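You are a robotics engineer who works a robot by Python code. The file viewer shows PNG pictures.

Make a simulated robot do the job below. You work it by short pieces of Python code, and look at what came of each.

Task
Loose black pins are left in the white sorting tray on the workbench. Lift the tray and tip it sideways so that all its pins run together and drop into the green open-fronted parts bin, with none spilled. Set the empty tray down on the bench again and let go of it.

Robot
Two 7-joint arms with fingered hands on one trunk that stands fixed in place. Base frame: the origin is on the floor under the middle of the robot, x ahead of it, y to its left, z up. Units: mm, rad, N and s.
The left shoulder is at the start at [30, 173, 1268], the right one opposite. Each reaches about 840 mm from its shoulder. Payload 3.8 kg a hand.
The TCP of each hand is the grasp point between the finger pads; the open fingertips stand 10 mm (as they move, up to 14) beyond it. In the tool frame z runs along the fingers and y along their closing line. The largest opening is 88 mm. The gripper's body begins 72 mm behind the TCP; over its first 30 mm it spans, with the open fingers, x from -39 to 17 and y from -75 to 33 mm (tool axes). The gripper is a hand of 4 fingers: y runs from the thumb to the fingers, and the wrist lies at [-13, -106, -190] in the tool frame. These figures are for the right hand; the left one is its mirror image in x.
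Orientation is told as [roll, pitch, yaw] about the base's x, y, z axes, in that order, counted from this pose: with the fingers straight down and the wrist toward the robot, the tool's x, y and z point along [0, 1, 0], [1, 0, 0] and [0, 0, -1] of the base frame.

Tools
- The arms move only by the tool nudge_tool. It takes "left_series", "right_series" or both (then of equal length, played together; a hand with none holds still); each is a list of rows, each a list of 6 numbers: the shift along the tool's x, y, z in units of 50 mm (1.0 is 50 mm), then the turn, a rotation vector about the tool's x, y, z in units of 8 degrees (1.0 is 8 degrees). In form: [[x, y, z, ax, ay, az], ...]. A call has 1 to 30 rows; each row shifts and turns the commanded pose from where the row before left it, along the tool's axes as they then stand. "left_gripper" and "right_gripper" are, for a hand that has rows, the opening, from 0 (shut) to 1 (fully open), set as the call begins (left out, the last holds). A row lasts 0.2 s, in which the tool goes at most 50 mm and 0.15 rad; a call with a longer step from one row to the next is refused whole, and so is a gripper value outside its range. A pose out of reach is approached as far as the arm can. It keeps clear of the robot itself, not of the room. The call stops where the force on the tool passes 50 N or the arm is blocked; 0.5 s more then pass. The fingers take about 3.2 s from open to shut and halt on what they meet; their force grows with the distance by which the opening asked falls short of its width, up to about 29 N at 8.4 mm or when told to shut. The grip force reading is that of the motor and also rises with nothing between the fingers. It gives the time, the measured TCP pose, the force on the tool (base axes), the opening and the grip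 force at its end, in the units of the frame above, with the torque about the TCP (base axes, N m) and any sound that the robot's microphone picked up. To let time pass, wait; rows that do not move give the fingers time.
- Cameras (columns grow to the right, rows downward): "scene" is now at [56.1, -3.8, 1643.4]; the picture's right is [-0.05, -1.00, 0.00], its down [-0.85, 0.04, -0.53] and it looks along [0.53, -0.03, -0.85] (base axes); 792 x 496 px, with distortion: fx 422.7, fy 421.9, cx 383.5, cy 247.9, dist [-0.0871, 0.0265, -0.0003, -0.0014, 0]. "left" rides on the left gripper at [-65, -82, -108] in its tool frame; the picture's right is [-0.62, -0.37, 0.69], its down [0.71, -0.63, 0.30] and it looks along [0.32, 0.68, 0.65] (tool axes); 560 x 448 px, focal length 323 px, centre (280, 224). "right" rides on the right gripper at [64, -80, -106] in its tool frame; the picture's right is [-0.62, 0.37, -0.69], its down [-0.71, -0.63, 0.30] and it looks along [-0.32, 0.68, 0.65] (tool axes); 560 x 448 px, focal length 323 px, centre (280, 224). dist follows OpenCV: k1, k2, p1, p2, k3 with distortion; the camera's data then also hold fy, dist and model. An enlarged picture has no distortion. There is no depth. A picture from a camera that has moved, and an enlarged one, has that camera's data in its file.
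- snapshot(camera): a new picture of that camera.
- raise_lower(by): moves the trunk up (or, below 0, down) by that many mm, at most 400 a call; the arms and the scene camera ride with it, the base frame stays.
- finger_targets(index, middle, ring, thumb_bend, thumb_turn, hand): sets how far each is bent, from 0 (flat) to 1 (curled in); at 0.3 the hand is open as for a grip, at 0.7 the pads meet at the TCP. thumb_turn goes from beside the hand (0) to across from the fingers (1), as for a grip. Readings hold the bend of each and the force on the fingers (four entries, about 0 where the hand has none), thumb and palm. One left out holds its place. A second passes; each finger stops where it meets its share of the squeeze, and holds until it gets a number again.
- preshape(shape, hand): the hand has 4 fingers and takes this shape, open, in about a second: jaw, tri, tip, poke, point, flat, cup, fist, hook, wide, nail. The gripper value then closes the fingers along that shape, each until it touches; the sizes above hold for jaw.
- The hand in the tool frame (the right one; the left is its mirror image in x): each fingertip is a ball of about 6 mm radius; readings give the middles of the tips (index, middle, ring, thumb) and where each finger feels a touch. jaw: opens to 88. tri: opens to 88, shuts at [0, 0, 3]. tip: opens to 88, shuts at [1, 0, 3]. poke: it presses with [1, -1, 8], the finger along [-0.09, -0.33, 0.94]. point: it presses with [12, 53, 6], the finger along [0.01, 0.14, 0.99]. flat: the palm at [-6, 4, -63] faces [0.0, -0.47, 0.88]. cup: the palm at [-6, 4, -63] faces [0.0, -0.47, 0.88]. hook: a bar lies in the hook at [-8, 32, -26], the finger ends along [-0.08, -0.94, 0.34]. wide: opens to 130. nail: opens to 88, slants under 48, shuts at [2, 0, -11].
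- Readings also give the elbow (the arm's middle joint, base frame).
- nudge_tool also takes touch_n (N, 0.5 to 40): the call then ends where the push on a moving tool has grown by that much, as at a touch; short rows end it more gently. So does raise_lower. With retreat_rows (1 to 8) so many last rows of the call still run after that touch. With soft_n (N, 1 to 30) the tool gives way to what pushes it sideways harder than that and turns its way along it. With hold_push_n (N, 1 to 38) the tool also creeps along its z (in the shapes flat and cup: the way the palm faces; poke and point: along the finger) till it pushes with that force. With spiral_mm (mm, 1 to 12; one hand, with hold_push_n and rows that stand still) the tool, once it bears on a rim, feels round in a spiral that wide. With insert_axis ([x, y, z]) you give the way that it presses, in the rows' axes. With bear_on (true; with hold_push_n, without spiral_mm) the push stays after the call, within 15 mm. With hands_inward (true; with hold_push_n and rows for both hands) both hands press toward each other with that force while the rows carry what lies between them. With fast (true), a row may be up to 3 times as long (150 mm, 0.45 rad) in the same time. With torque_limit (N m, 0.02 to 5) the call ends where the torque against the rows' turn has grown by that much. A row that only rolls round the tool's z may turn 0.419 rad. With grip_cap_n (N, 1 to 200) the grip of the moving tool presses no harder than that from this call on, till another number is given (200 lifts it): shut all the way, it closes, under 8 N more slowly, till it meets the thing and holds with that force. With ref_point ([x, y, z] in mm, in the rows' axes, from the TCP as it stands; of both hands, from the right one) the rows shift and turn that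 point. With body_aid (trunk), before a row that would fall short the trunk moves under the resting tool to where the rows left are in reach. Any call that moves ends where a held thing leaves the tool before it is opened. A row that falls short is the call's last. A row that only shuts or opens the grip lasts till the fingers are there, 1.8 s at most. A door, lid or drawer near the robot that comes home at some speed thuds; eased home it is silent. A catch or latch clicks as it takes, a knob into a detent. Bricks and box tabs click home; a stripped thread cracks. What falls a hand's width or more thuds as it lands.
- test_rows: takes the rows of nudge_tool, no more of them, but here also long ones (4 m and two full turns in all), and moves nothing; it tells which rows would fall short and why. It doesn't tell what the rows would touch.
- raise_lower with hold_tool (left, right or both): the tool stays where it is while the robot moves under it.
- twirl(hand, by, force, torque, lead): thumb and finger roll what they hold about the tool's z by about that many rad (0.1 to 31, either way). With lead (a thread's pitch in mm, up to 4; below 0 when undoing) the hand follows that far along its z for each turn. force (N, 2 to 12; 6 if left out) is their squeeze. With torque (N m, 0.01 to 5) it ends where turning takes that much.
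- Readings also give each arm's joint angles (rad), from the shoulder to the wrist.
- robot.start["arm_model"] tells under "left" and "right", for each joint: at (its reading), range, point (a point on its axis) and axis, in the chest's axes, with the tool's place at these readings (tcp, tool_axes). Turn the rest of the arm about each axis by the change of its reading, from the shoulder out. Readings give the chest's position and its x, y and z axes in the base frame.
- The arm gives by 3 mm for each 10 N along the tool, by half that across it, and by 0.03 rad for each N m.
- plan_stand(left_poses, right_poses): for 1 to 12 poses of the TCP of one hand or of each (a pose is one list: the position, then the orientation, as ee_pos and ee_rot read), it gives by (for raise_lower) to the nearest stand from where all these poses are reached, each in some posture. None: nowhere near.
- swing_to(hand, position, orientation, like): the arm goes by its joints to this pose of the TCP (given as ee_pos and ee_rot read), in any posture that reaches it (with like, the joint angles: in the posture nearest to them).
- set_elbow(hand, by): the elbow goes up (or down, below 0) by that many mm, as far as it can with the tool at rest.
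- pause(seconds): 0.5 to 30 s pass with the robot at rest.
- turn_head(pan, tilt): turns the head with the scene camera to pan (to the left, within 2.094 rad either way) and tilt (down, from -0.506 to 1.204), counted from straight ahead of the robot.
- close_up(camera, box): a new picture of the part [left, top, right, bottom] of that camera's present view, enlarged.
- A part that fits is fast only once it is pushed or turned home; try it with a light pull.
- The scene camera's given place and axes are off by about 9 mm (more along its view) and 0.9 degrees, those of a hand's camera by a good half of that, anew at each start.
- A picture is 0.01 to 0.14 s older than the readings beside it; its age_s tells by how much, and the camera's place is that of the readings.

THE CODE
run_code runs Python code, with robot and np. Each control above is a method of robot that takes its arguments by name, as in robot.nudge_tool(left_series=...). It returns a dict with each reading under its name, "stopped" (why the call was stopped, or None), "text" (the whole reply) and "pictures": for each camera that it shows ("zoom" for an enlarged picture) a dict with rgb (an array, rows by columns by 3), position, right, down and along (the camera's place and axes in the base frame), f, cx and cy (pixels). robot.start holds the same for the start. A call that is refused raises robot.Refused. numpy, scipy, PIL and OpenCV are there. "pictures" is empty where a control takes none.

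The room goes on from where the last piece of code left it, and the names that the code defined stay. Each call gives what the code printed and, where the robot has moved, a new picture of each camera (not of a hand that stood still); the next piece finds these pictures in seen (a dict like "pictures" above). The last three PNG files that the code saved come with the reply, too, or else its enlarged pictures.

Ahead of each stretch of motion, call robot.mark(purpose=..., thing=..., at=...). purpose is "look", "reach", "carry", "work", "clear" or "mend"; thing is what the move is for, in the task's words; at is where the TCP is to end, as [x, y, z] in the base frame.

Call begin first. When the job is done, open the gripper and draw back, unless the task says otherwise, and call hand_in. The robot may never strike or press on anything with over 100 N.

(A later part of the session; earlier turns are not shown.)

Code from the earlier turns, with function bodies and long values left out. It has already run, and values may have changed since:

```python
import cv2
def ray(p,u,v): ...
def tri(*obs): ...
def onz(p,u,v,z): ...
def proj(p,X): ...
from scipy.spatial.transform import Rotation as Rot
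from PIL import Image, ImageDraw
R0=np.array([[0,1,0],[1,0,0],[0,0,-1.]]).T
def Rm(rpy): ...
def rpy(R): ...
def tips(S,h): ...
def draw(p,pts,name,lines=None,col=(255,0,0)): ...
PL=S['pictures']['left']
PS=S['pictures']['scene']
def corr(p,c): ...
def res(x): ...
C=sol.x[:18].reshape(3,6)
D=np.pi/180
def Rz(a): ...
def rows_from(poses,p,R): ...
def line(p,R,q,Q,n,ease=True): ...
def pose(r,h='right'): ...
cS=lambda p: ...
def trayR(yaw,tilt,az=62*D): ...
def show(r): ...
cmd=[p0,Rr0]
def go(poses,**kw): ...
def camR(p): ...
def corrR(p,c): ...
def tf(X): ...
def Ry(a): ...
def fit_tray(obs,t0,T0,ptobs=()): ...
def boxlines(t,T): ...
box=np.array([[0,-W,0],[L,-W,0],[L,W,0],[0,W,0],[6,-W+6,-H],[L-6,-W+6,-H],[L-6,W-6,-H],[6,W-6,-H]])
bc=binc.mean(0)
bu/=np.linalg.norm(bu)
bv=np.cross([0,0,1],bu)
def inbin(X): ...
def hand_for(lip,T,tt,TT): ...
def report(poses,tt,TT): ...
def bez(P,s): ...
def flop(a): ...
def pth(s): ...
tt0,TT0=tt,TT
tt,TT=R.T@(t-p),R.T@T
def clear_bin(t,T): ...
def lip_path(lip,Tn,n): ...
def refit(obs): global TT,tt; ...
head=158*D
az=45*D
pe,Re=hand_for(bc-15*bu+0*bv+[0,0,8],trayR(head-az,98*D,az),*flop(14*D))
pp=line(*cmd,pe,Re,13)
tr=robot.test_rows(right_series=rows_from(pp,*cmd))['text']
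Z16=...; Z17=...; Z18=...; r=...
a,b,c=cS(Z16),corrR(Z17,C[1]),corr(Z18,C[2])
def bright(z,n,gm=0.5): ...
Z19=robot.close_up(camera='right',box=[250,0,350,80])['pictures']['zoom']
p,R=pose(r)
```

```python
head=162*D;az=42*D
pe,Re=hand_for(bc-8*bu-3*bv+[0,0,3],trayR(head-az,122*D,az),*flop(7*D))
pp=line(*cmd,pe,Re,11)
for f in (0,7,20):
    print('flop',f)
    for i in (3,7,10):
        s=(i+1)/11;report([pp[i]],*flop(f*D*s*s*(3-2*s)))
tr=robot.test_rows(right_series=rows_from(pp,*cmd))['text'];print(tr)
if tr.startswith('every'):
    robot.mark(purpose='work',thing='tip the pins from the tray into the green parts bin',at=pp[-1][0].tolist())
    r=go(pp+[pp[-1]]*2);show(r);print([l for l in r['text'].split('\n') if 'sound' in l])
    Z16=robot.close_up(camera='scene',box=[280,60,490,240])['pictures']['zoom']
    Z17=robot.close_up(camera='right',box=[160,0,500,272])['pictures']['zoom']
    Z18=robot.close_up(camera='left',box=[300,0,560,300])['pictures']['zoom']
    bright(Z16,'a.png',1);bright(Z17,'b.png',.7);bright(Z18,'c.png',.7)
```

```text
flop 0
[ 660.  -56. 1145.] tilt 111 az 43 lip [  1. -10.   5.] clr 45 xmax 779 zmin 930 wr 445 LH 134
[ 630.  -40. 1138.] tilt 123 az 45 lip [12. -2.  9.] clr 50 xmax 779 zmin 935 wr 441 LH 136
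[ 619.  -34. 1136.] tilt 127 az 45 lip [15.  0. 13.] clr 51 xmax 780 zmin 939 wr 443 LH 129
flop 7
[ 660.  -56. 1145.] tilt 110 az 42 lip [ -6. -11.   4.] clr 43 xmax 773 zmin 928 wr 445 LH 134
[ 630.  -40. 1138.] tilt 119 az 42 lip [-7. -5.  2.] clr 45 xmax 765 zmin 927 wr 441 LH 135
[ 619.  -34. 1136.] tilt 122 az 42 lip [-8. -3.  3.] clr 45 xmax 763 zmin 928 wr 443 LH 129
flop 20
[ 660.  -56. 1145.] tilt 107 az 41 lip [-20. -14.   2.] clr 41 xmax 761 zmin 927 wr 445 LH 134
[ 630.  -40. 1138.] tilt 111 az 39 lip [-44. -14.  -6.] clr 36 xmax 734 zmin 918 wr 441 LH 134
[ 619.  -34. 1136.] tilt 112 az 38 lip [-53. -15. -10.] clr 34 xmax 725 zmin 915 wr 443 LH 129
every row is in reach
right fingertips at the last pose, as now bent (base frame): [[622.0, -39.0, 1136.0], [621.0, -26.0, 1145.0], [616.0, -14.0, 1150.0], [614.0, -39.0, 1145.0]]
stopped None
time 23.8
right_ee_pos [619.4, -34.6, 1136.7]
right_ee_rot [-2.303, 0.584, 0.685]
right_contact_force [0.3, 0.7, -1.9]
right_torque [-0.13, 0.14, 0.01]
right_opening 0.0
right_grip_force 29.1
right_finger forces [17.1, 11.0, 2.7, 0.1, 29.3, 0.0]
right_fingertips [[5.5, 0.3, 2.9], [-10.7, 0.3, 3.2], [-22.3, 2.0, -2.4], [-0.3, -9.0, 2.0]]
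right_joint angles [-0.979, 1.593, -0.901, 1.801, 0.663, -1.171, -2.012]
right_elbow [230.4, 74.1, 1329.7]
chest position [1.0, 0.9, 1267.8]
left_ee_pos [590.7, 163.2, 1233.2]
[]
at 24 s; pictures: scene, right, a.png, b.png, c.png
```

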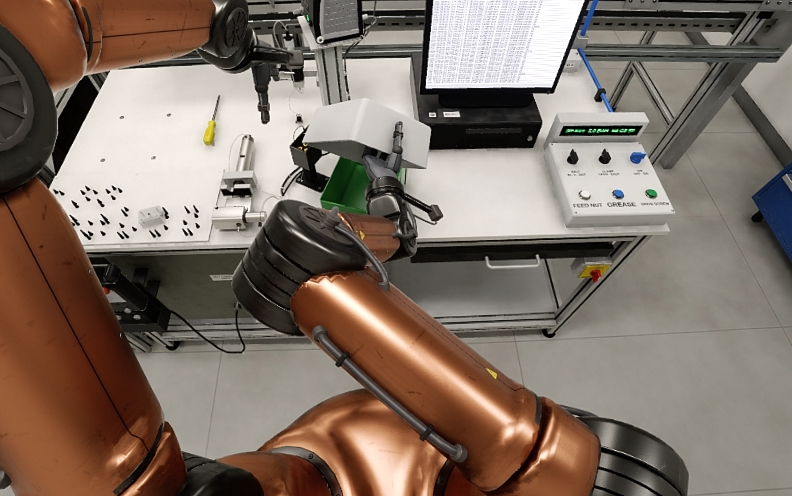

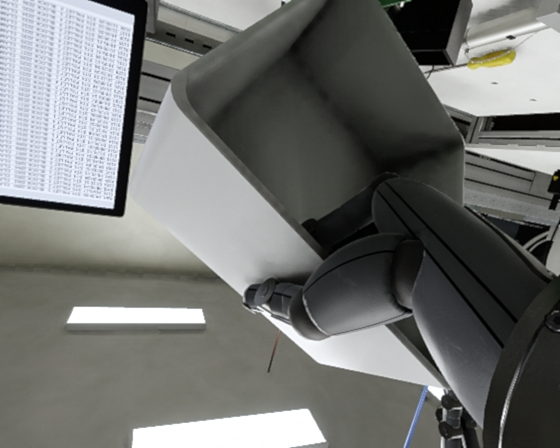

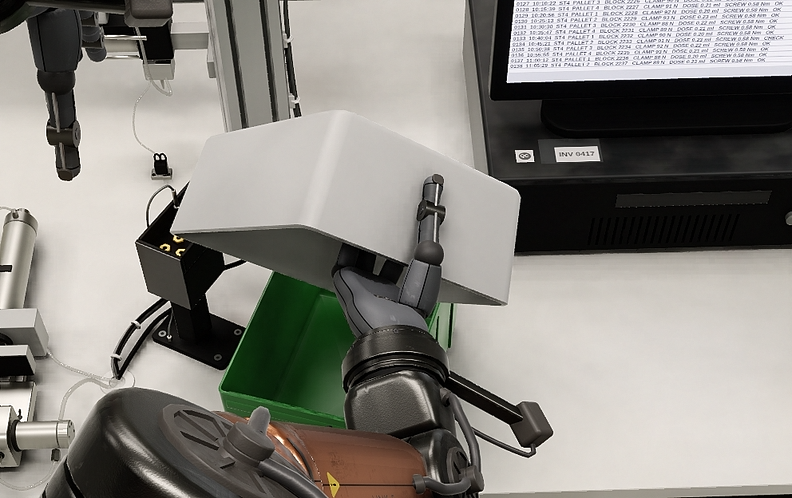

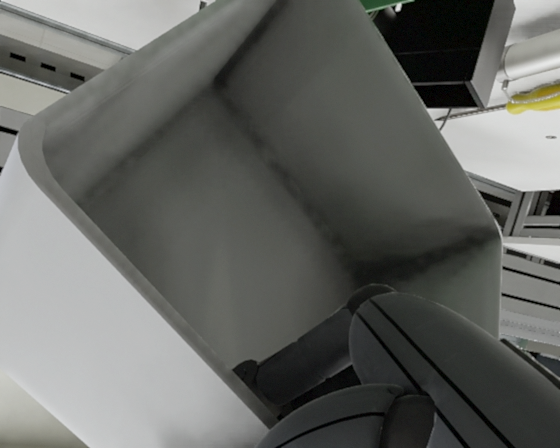

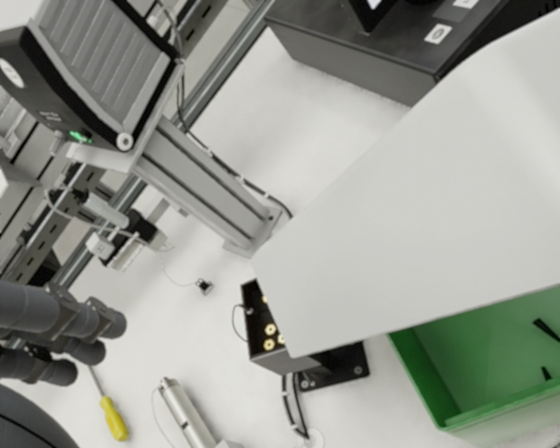

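```python
from scipy.spatial.transform import RotationSpline
from scipy.interpolate import CubicSpline
pf=np.array([615,-262,915.]);Rf=Rz(9*D)@Ry(-18*D)@R0
keys=[tuple(cmd),(np.array([668,-64,1165.]),Rm([-1.842,0.762,1.02])),(np.array([712,-95,1178.]),Rm([-1.227,0.617,1.50])),(np.array([680,-160,1165.]),Rm([-0.744,0.296,1.30]))]
Rk=keys[-1][1];rvk=Rot.from_matrix(Rk.T@Rf).as_rotvec()
keys+=[(np.array([630,-235,1115.]),Rk@Rot.from_rotvec(rvk*.55).as_matrix()),(np.array([615,-260,1020.]),Rk@Rot.from_rotvec(rvk*.9).as_matrix()),(pf,Rf)]
dd=[max(Rot.from_matrix(a[1].T@b[1]).magnitude()/D/7,np.linalg.norm(a[0]-b[0])/35) for a,b in zip(keys,keys[1:])];print(dd,sum(dd))
ts=np.r_[0,np.cumsum(dd)];ps=CubicSpline(ts,[k[0] for k in keys],bc_type='natural');rs=RotationSpline(ts,Rot.from_matrix([k[1] for k in keys]))
v=np.ones(30);v[:2]=[.35,.7];v[-3:]=[.8,.55,.25];sq=np.cumsum(v)/v.sum()*ts[-1]
pp=[(ps(s),rs(min(s,ts[-1])).as_matrix()) for s in sq]
rows=np.array(rows_from(pp,*cmd));print(np.linalg.norm(rows[:,:3],axis=1).max()*50,np.linalg.norm(rows[:,3:],axis=1).max()*8*D)
report(pp[::2],tt,TT);print();report(pp[1::2],tt0,TT0);print()
F=Rot.from_rotvec(TT0[:,2]*16*D).as_matrix();report(pp[7::2],F@tt0,F@TT0)
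print(robot.test_rows(right_series=rows.tolist())['text'])
```

```text
[3.305857375015965, 4.079268541041907, 5.544590119062552, 6.518333445579252, 4.148030374459529, np.float64(3.000544168333879)] 26.59662402349308
32.92228044398978 0.13362759122366907
[ 624.  -37. 1139.] tilt 125 az 45 lip [13. -1. 13.] clr 52 xmax 779 zmin 938 wr 440 LH 132
[ 648.  -53. 1155.] tilt 113 az 43 lip [ -1. -11.  16.] clr 51 xmax 773 zmin 940 wr 436 LH 127
[ 677.  -69. 1169.] tilt 100 az 43 lip [-22. -16.  28.] clr 57 xmax 776 zmin 952 wr 452 LH 125
[ 701.  -82. 1176.] tilt 87 az 46 lip [-46. -12.  50.] clr 73 xmax 773 zmin 974 wr 483 LH 122
[ 713.  -98. 1178.] tilt 75 az 51 lip [-68.  -8.  78.] clr 84 xmax 773 zmin 991 wr 513 LH 116
[ 708. -119. 1175.] tilt 64 az 56 lip [-83.  -5. 106.] clr 93 xmax 781 zmin 1006 wr 528 LH 118
[ 693. -143. 1170.] tilt 54 az 59 lip [-86.  -2. 132.] clr 101 xmax 792 zmin 1019 wr 529 LH 138
[ 674. -168. 1163.] tilt 46 az 64 lip [-76.  -3. 155.] clr 111 xmax 804 zmin 1034 wr 521 LH 160
[ 658. -192. 1154.] tilt 40 az 73 lip [-56.  -9. 178.] clr 124 xmax 814 zmin 1052 wr 506 LH 174
[ 643. -214. 1140.] tilt 34 az 85 lip [-27. -21. 200.] clr 137 xmax 822 zmin 1069 wr 487 LH 182
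[ 631. -234. 1117.] tilt 28 az 101 lip [  8. -42. 216.] clr 145 xmax 829 zmin 1061 wr 470 LH 206
[ 622. -249. 1083.] tilt 23 az 121 lip [ 49. -73. 217.] clr 142 xmax 831 zmin 1034 wr 459 LH 252
[ 616. -259. 1034.] tilt 18 az 144 lip [  83. -107.  193.] clr 122 xmax 829 zmin 996 wr 459 LH 306
[ 614. -262.  971.] tilt 17 az 159 lip [ 102. -126.  141.] clr 82 xmax 826 zmin 939 wr 472 LH 352
[ 615. -262.  924.] tilt 17 az 166 lip [ 110. -134.   98.] clr 58 xmax 826 zmin 894 wr 489 LH 383

[ 634.  -44. 1146.] tilt 128 az 66 lip [72. 41. 58.] clr 62 xmax 835 zmin 984 wr 436 LH 113
[ 663.  -61. 1162.] tilt 116 az 59 lip [61. 34. 48.] clr 58 xmax 834 zmin 973 wr 442 LH 122
[ 690.  -76. 1173.] tilt 103 az 57 lip [40. 38. 50.] clr 57 xmax 845 zmin 975 wr 467 LH 136
[ 709.  -90. 1178.] tilt 89 az 58 lip [16. 44. 64.] clr 65 xmax 849 zmin 989 wr 499 LH 150
[ 712. -108. 1177.] tilt 77 az 59 lip [-1. 44. 82.] clr 76 xmax 856 zmin 997 wr 522 LH 171
[ 702. -131. 1173.] tilt 66 az 60 lip [-7. 37. 98.] clr 88 xmax 862 zmin 999 wr 530 LH 201
[ 684. -155. 1166.] tilt 56 az 60 lip [ -1.  26. 113.] clr 88 xmax 866 zmin 1003 wr 526 LH 222
[ 666. -180. 1159.] tilt 48 az 62 lip [ 15.  12. 131.] clr 89 xmax 866 zmin 1012 wr 514 LH 231
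[ 650. -203. 1148.] tilt 39 az 67 lip [ 40.  -5. 152.] clr 96 xmax 866 zmin 1025 wr 497 LH 239
[ 637. -224. 1130.] tilt 31 az 73 lip [ 71. -30. 169.] clr 102 xmax 864 zmin 1035 wr 478 LH 260
[ 626. -242. 1102.] tilt 21 az 80 lip [107. -64. 174.] clr 101 xmax 859 zmin 1033 wr 464 LH 296
[ 618. -254. 1060.] tilt 11 az 83 lip [ 141. -104.  156.] clr 95 xmax 853 zmin 1012 wr 458 LH 338
[ 615. -261. 1004.] tilt 4 az 77 lip [ 163. -134.  112.] clr 85 xmax 844 zmin 966 wr 464 LH 377
[ 615. -262.  943.] tilt 1 az 33 lip [ 173. -147.   56.] clr 87 xmax 841 zmin 910 wr 481 LH 413
[ 615. -262.  915.] tilt 1 az -39 lip [ 177. -152.   29.] clr 91 xmax 839 zmin 881 wr 493 LH 430

[ 709.  -90. 1178.] tilt 89 az 42 lip [  3. -10.  32.] clr 50 xmax 837 zmin 956 wr 499 LH 162
[ 712. -108. 1177.] tilt 77 az 43 lip [-24.  -7.  49.] clr 50 xmax 833 zmin 965 wr 522 LH 177
[ 702. -131. 1173.] tilt 66 az 44 lip [-43.  -8.  67.] clr 48 xmax 830 zmin 969 wr 530 LH 197
[ 684. -155. 1166.] tilt 56 az 44 lip [-48.  -9.  85.] clr 48 xmax 829 zmin 975 wr 526 LH 223
[ 666. -180. 1159.] tilt 48 az 46 lip [-39. -10. 105.] clr 56 xmax 831 zmin 986 wr 514 LH 231
[ 650. -203. 1148.] tilt 39 az 51 lip [-19. -14. 126.] clr 69 xmax 836 zmin 999 wr 497 LH 233
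[ 637. -224. 1130.] tilt 31 az 57 lip [ 11. -25. 145.] clr 80 xmax 842 zmin 1011 wr 478 LH 237
[ 626. -242. 1102.] tilt 21 az 64 lip [ 48. -44. 155.] clr 83 xmax 849 zmin 1015 wr 464 LH 261
[ 618. -254. 1060.] tilt 11 az 67 lip [ 86. -71. 146.] clr 71 xmax 853 zmin 1002 wr 458 LH 305
[ 615. -261. 1004.] tilt 4 az 61 lip [112. -94. 109.] clr 39 xmax 853 zmin 963 wr 464 LH 351
[ 615. -262.  943.] tilt 1 az 17 lip [ 125. -104.   56.] clr 29 xmax 853 zmin 910 wr 481 LH 392
[ 615. -262.  915.] tilt 1 az -55 lip [ 130. -108.   30.] clr 33 xmax 853 zmin 882 wr 493 LH 412
every row is in reach
right fingertips at the last pose, as now bent (base frame): [[615.0, -257.0, 914.0], [618.0, -273.0, 914.0], [619.0, -284.0, 919.0], [606.0, -264.0, 911.0]]
at 24 s; pictures: scene
```

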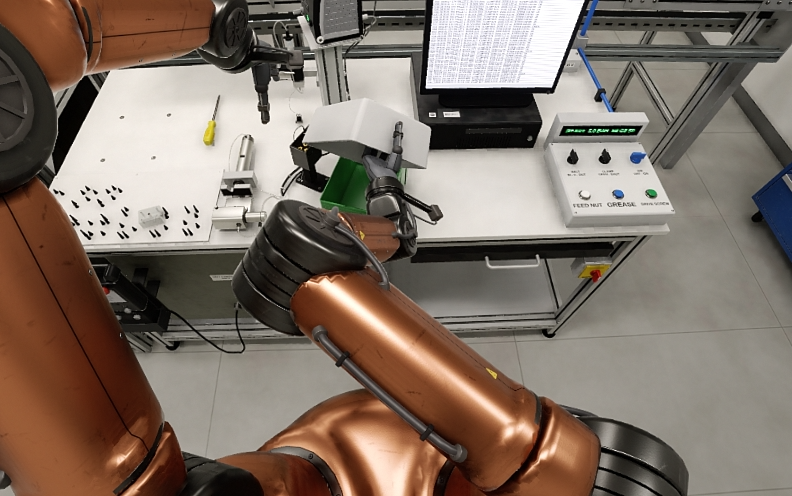

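```python
pf=np.array([615,-264,920.]);Rf=Rz(5*D)@Ry(-18*D)@R0
rvk=Rot.from_matrix(Rk.T@Rf).as_rotvec()
keys=keys[:4]+[(np.array([630,-235,1115.]),Rk@Rot.from_rotvec(rvk*.55).as_matrix()),(np.array([615,-262,1020.]),Rk@Rot.from_rotvec(rvk*.9).as_matrix()),(pf,Rf)]
dd=[max(Rot.from_matrix(a[1].T@b[1]).magnitude()/D/7,np.linalg.norm(a[0]-b[0])/35) for a,b in zip(keys,keys[1:])]
ts=np.r_[0,np.cumsum(dd)];ps=CubicSpline(ts,[k[0] for k in keys],bc_type='natural');rs=RotationSpline(ts,Rot.from_matrix([k[1] for k in keys]))
sq=np.cumsum(v)/v.sum()*ts[-1]
pp=[(ps(s),rs(min(s,ts[-1])).as_matrix()) for s in sq]
robot.mark(purpose='carry',thing='empty white sorting tray',at=[615,-264,826])
r=go(pp);show(r)
Z16=robot.close_up(camera='scene',box=[400,100,580,240])['pictures']['zoom']
Z17=robot.close_up(camera='right',box=[110,0,450,272])['pictures']['zoom']
Z20=robot.close_up(camera='scene',box=[310,130,420,230])['pictures']['zoom']
```

```text
stopped None
time 30.1
right_ee_pos [615.0, -265.3, 921.1]
right_ee_rot [0.002, -0.314, 0.087]
right_contact_force [0.2, -0.1, -2.4]
right_torque [0.01, 0.23, 0.02]
right_opening 0.0
right_grip_force 29.2
right_finger forces [20.7, 6.9, 1.7, 0.0, 29.3, 0.0]
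right_fingertips [[4.7, 1.9, 2.8], [-9.0, 1.1, 3.8], [-22.3, 2.3, -1.2], [2.0, -8.5, 1.1]]
right_joint angles [0.59, 1.138, 0.269, 1.593, -0.246, -0.499, -0.588]
right_elbow [290.5, -361.3, 1308.6]
chest position [1.1, 0.5, 1267.3]
left_ee_pos [590.8, 162.9, 1233.2]
at 30 s; pictures: scene, right, 055_zoom.png, 056_zoom.png, 057_zoom.png
```

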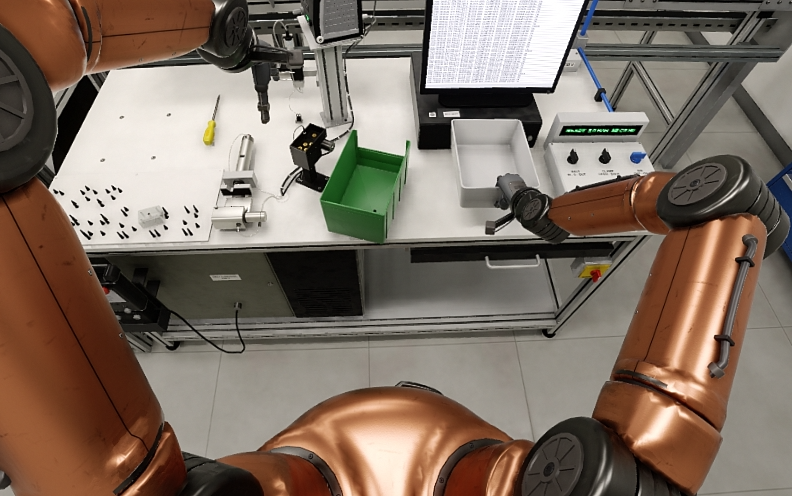

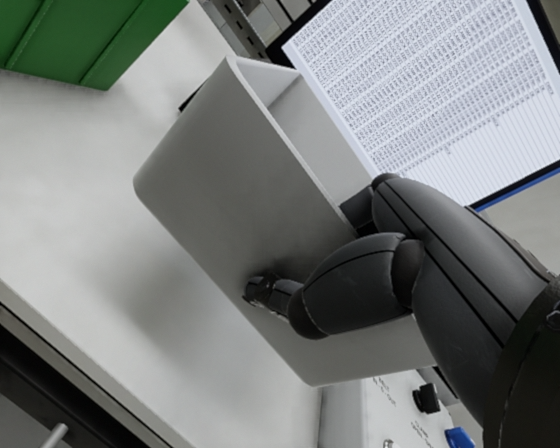

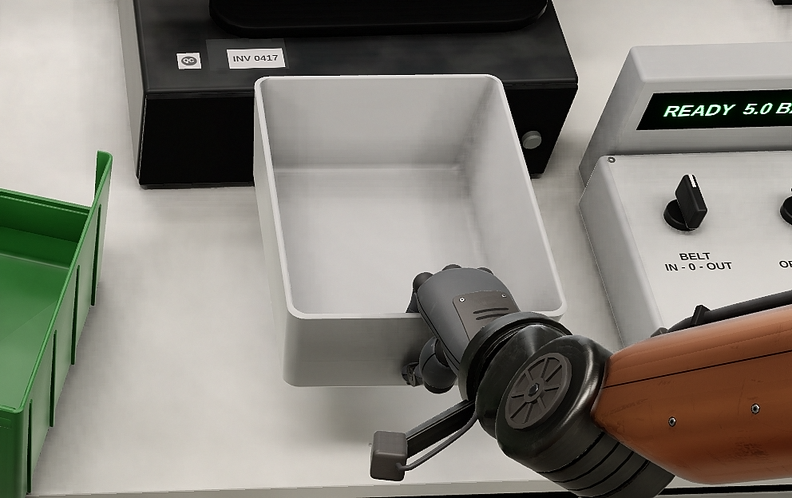

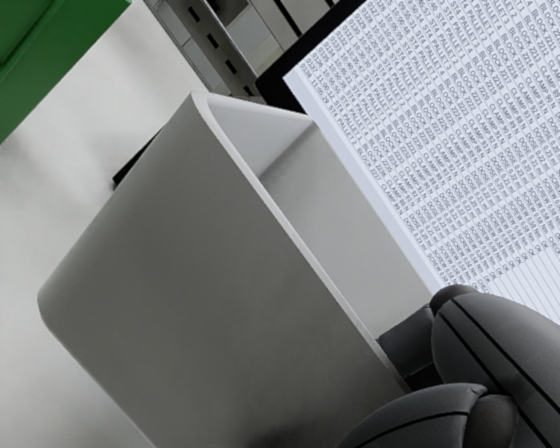

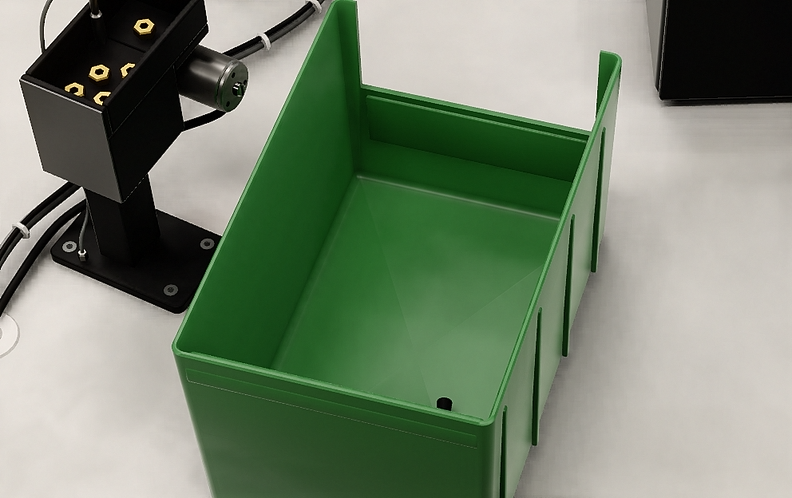

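```python
a,b=cS(Z16),corrR(Z17,C[1])
tt,TT=tt0,TT0
refit([(a,'near',[(305,318),(410,318),(550,316)]),(a,'far',[(270,75),(480,73)]),(a,'left',[(255,92),(286,302)]),(a,'right',[(503,90),(565,298)]),
(b,'near',[(207,128),(300,252),(385,366)]),(b,'left',[(220,95),(300,112)]),(b,'far',[(322,132),(428,290)])])
p,R=pose(r);T=R@TT;t=p+R@tt;print(Rot.from_matrix(T).as_euler('xyz',degrees=True));print(t+box@T.T)
Z21=robot.close_up(camera='left',box=[460,180,560,300])['pictures']['zoom'];bright(Z21,'a.png',.7)
```

```text
res [ 1.3 -0.2 -0.2 -0.6 -1.7 -0.1 -1.  -0.5 -0.5 -0.8  0.5  1.3  1.5 -0.6  1.7  0.1 -0.   0.1  0.1 -0.   0.1  0.1]
rel change [-1.146  1.574  1.861] TCP in tray [  7.118  -2.525 -49.269]
tray vs hand rpy [-2.462 20.371 -6.83 ]
[ 615. -265.  921.] tilt 3 az 6 lip [ 182. -159.   30.] clr 98 xmax 839 zmin 885 wr 486 LH 426
head 4.231609228478058
[-0.247  2.51  -1.382]
[[ 608.079 -347.419  970.988]
 [ 835.295 -352.901  961.023]
 [ 839.363 -182.952  960.292]
 [ 612.148 -177.469  970.257]
 [ 610.88  -341.812  894.773]
 [ 826.11  -347.005  885.334]
 [ 829.892 -189.052  884.654]
 [ 614.661 -183.859  894.093]]
at 30 s; pictures: a.png
```

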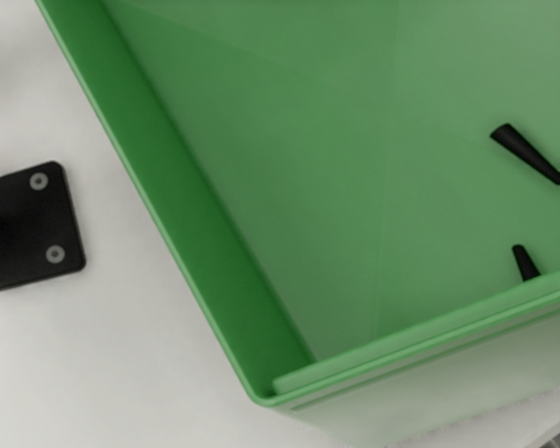

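```python
Rs=Rz(8*D)@Ry(-18.5*D)@R0
robot.mark(purpose='carry',thing='empty white sorting tray',at=[614,-264,822])
r=go(line(*cmd,np.array([614,-264,836.]),Rs,7))
print(r['right_ee_pos'],r['right_contact_force'],r['right_torque'])
r=go(line(*cmd,np.array([614,-264,815.]),Rs,8,ease=False),touch_n=3.5);show(r)
```

```text
[614.4, -265.5, 838.8] [0.3, -0.5, -2.1] [0.0, 0.27, 0.03]
stopped stopped in row 7 (right hand): the force on the tool changed by as much as was asked; the commanded pose now lies on the row's line, as far along as the tool got
time 33.6
right_ee_pos [613.8, -264.9, 827.6]
right_ee_rot [-0.001, -0.327, 0.134]
right_contact_force [0.8, -0.1, -1.4]
right_torque [0.03, 0.18, -0.02]
right_opening 0.0
right_grip_force 28.9
right_finger forces [20.8, 8.1, 1.0, 0.0, 29.6, 0.0]
right_fingertips [[4.7, 1.9, 2.8], [-9.0, 1.1, 3.8], [-23.0, 2.0, 0.7], [0.7, -8.0, 1.7]]
right_joint angles [0.693, 1.426, 0.333, 1.328, -0.496, -0.464, -0.562]
right_elbow [289.4, -360.1, 1212.0]
chest position [0.8, 0.7, 1268.0]
left_ee_pos [590.5, 163.0, 1233.3]
at 34 s; pictures: scene, right
```

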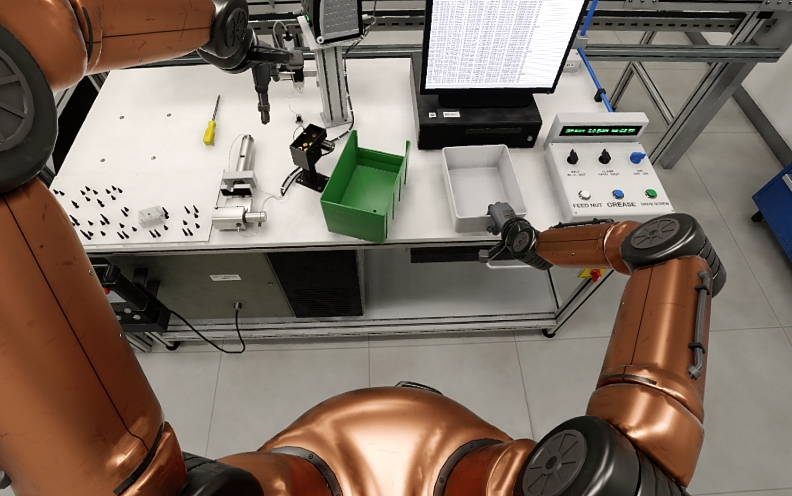

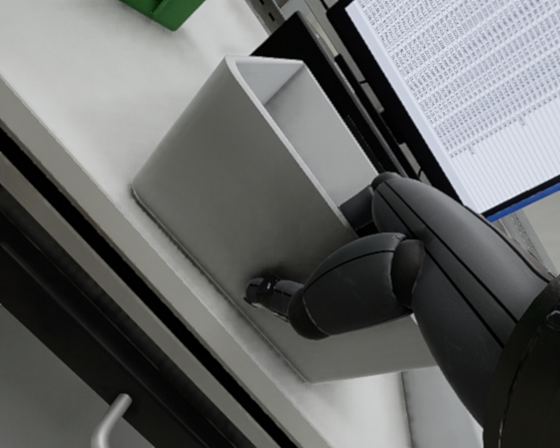

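```python
r=go(line(*cmd,cmd[0]+[0,0,-6.5],cmd[1],4,ease=False),touch_n=5);show(r)
```

```text
stopped stopped in row 4 (right hand): the force on the tool changed by as much as was asked; the commanded pose now lies on the row's line, as far along as the tool got
time 34.9
right_ee_pos [613.0, -263.9, 827.7]
right_ee_rot [-0.001, -0.327, 0.134]
right_contact_force [0.1, 0.5, 0.0]
right_torque [0.03, 0.2, 0.0]
right_opening 0.0
right_grip_force 28.6
right_finger forces [20.6, 8.1, 1.1, 0.1, 29.5, 0.0]
right_fingertips [[4.7, 1.9, 2.8], [-9.0, 1.1, 3.8], [-23.0, 2.0, 0.7], [0.7, -8.0, 1.7]]
right_joint angles [0.691, 1.426, 0.333, 1.328, -0.494, -0.464, -0.562]
right_elbow [289.4, -360.1, 1212.0]
chest position [0.8, 0.7, 1268.0]
left_ee_pos [590.5, 163.0, 1233.3]
at 35 s; pictures: scene
```

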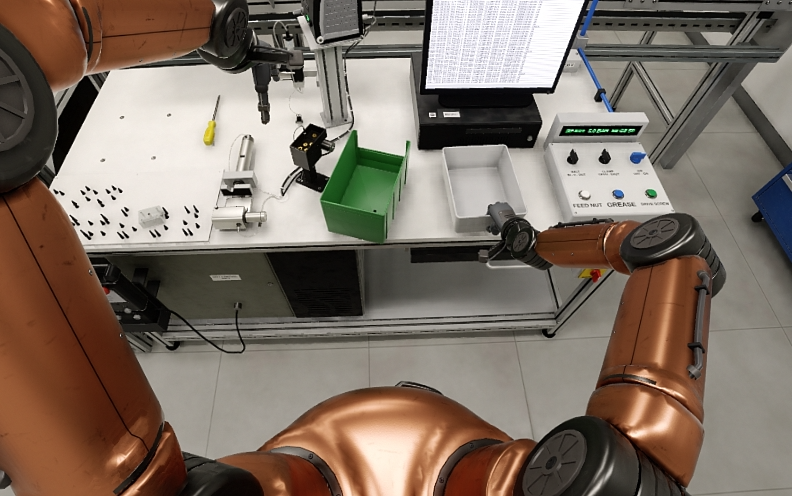

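```python
pa,Ra=cmd;pe=pa+[-70,-15,190]
robot.mark(purpose='clear',thing='empty white sorting tray',at=pe.tolist())
r=go([(pa,Ra)],right_gripper=0.6);print(r['right_opening'],r['right_finger forces'],r['right_contact_force'],r['stopped'])
if r['right_opening']>40 and max(r['right_finger forces'])<1.5:
    rv=Rot.from_matrix(Ra.T@(Rz(5*D)@R0)).as_rotvec();pp=[]
    for i in range(1,11):
        s=i/10;s=s*s*(3-2*s);pp.append((bez([pa,pa+[0,0,80],pa+[0,0,160],pe],s),Ra@Rot.from_rotvec(rv*s).as_matrix()))
    r=go(pp);show(r)
Sf=robot.snapshot(camera='scene')['pictures']['scene'];Lf=robot.snapshot(camera='left')['pictures']['left']
def dif(a,b):return np.clip(np.abs(cv2.GaussianBlur(a['rgb'],(3,3),0).astype(int)-cv2.GaussianBlur(b['rgb'],(3,3),0))*4,0,255).astype(np.uint8)
Image.fromarray(dif(Sf,PS)).resize((1584,992)).save('a.png');Image.fromarray(dif(Lf,PL)).save('b.png')
bright(robot.close_up(camera='scene',box=[290,100,570,270])['pictures']['zoom'],'c.png',1)
```

```text
52.1 [0.0, 0.1, 0.0, 0.1, 0.0, 0.0] [-0.2, 0.7, 0.4] None
stopped None
time 38.6
right_ee_pos [543.2, -279.9, 1017.5]
right_ee_rot [0.003, 0.003, 0.093]
right_contact_force [0.6, 0.5, -0.1]
right_torque [-0.02, 0.02, -0.01]
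right_opening 52.3
right_grip_force 0.2
right_finger forces [0.1, 0.1, 0.0, 0.0, 0.0, 0.0]
right_fingertips [[4.7, 32.1, 2.9], [-8.7, 32.2, 3.2], [-22.8, 32.7, 0.6], [0.0, -33.7, 2.5]]
right_joint angles [0.316, 0.73, -0.021, 1.834, 0.01, -0.11, -0.546]
right_elbow [255.7, -319.6, 1447.4]
chest position [0.7, 0.8, 1268.0]
left_ee_pos [590.4, 163.1, 1233.4]
at 39 s; pictures: scene, right, a.png, b.png, c.png
```

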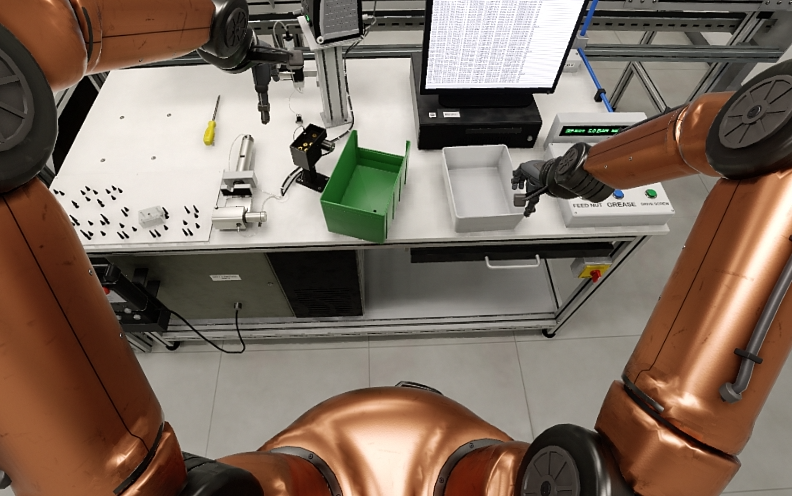

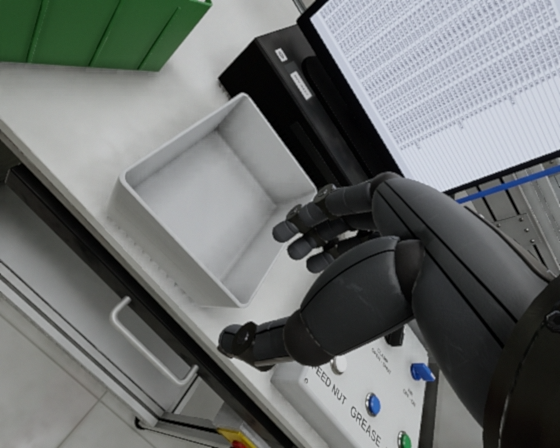

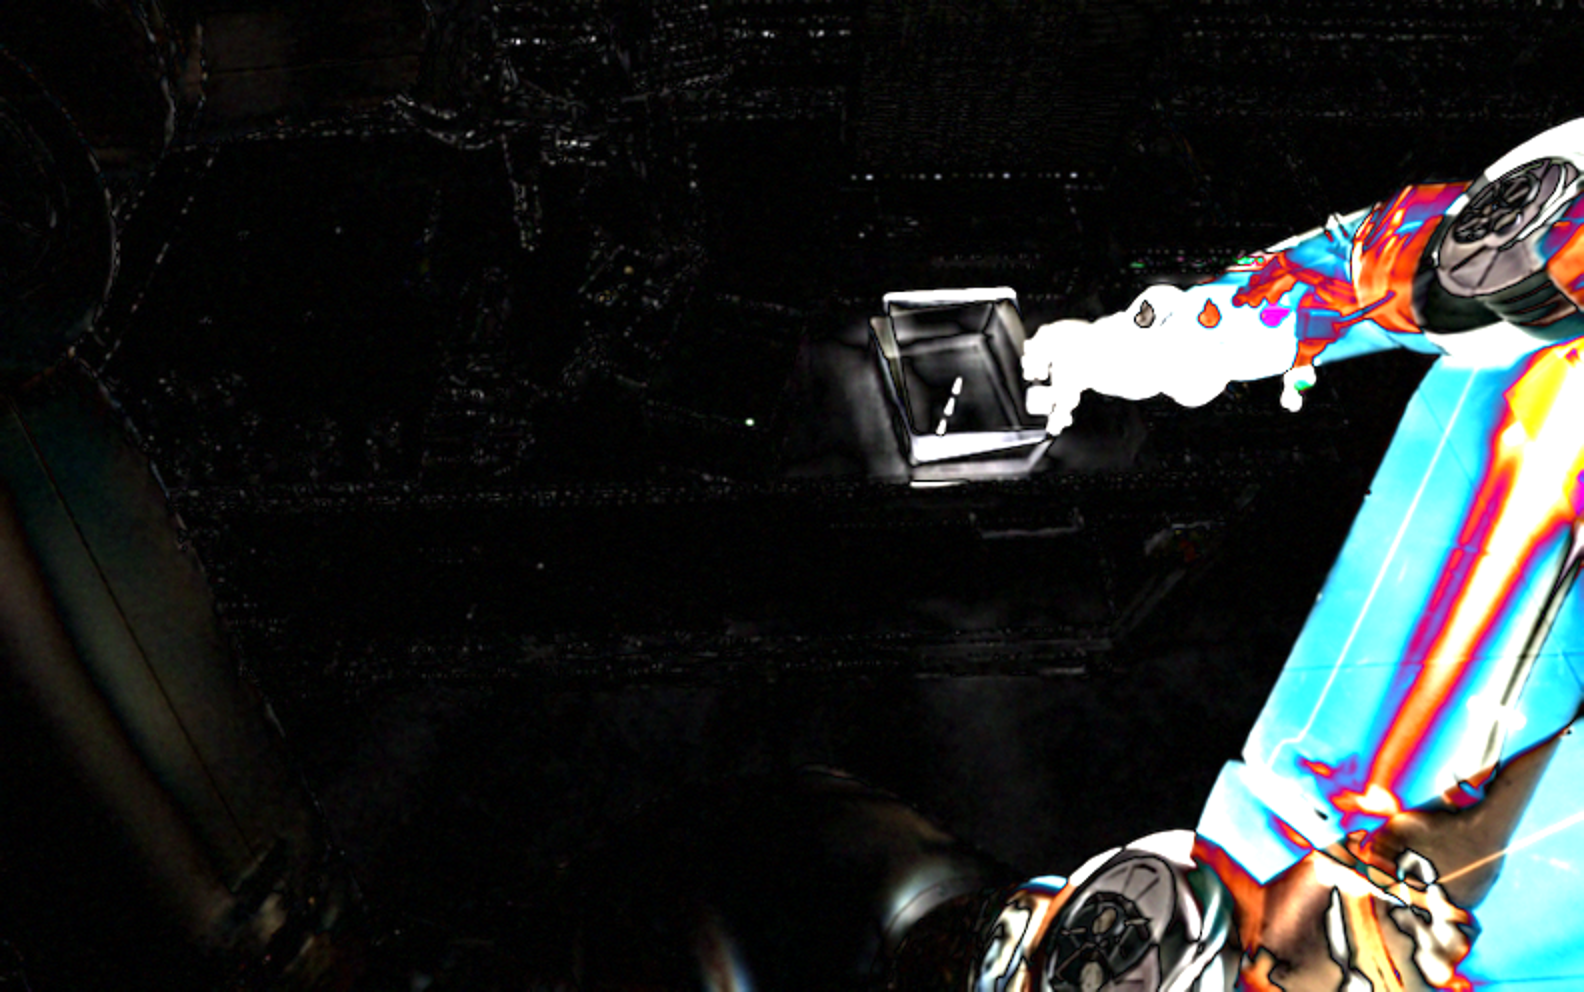

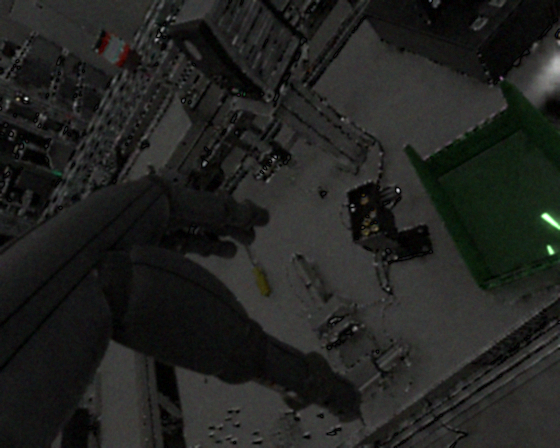

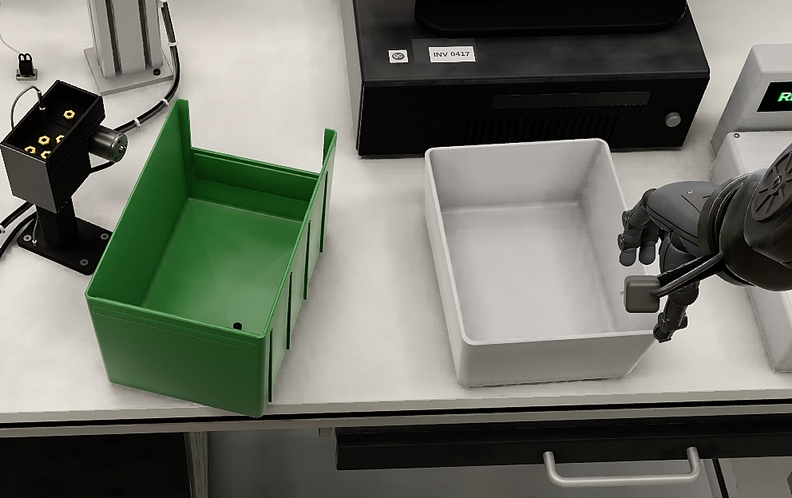

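Request:
hand_in()

```text
Handed in.
```

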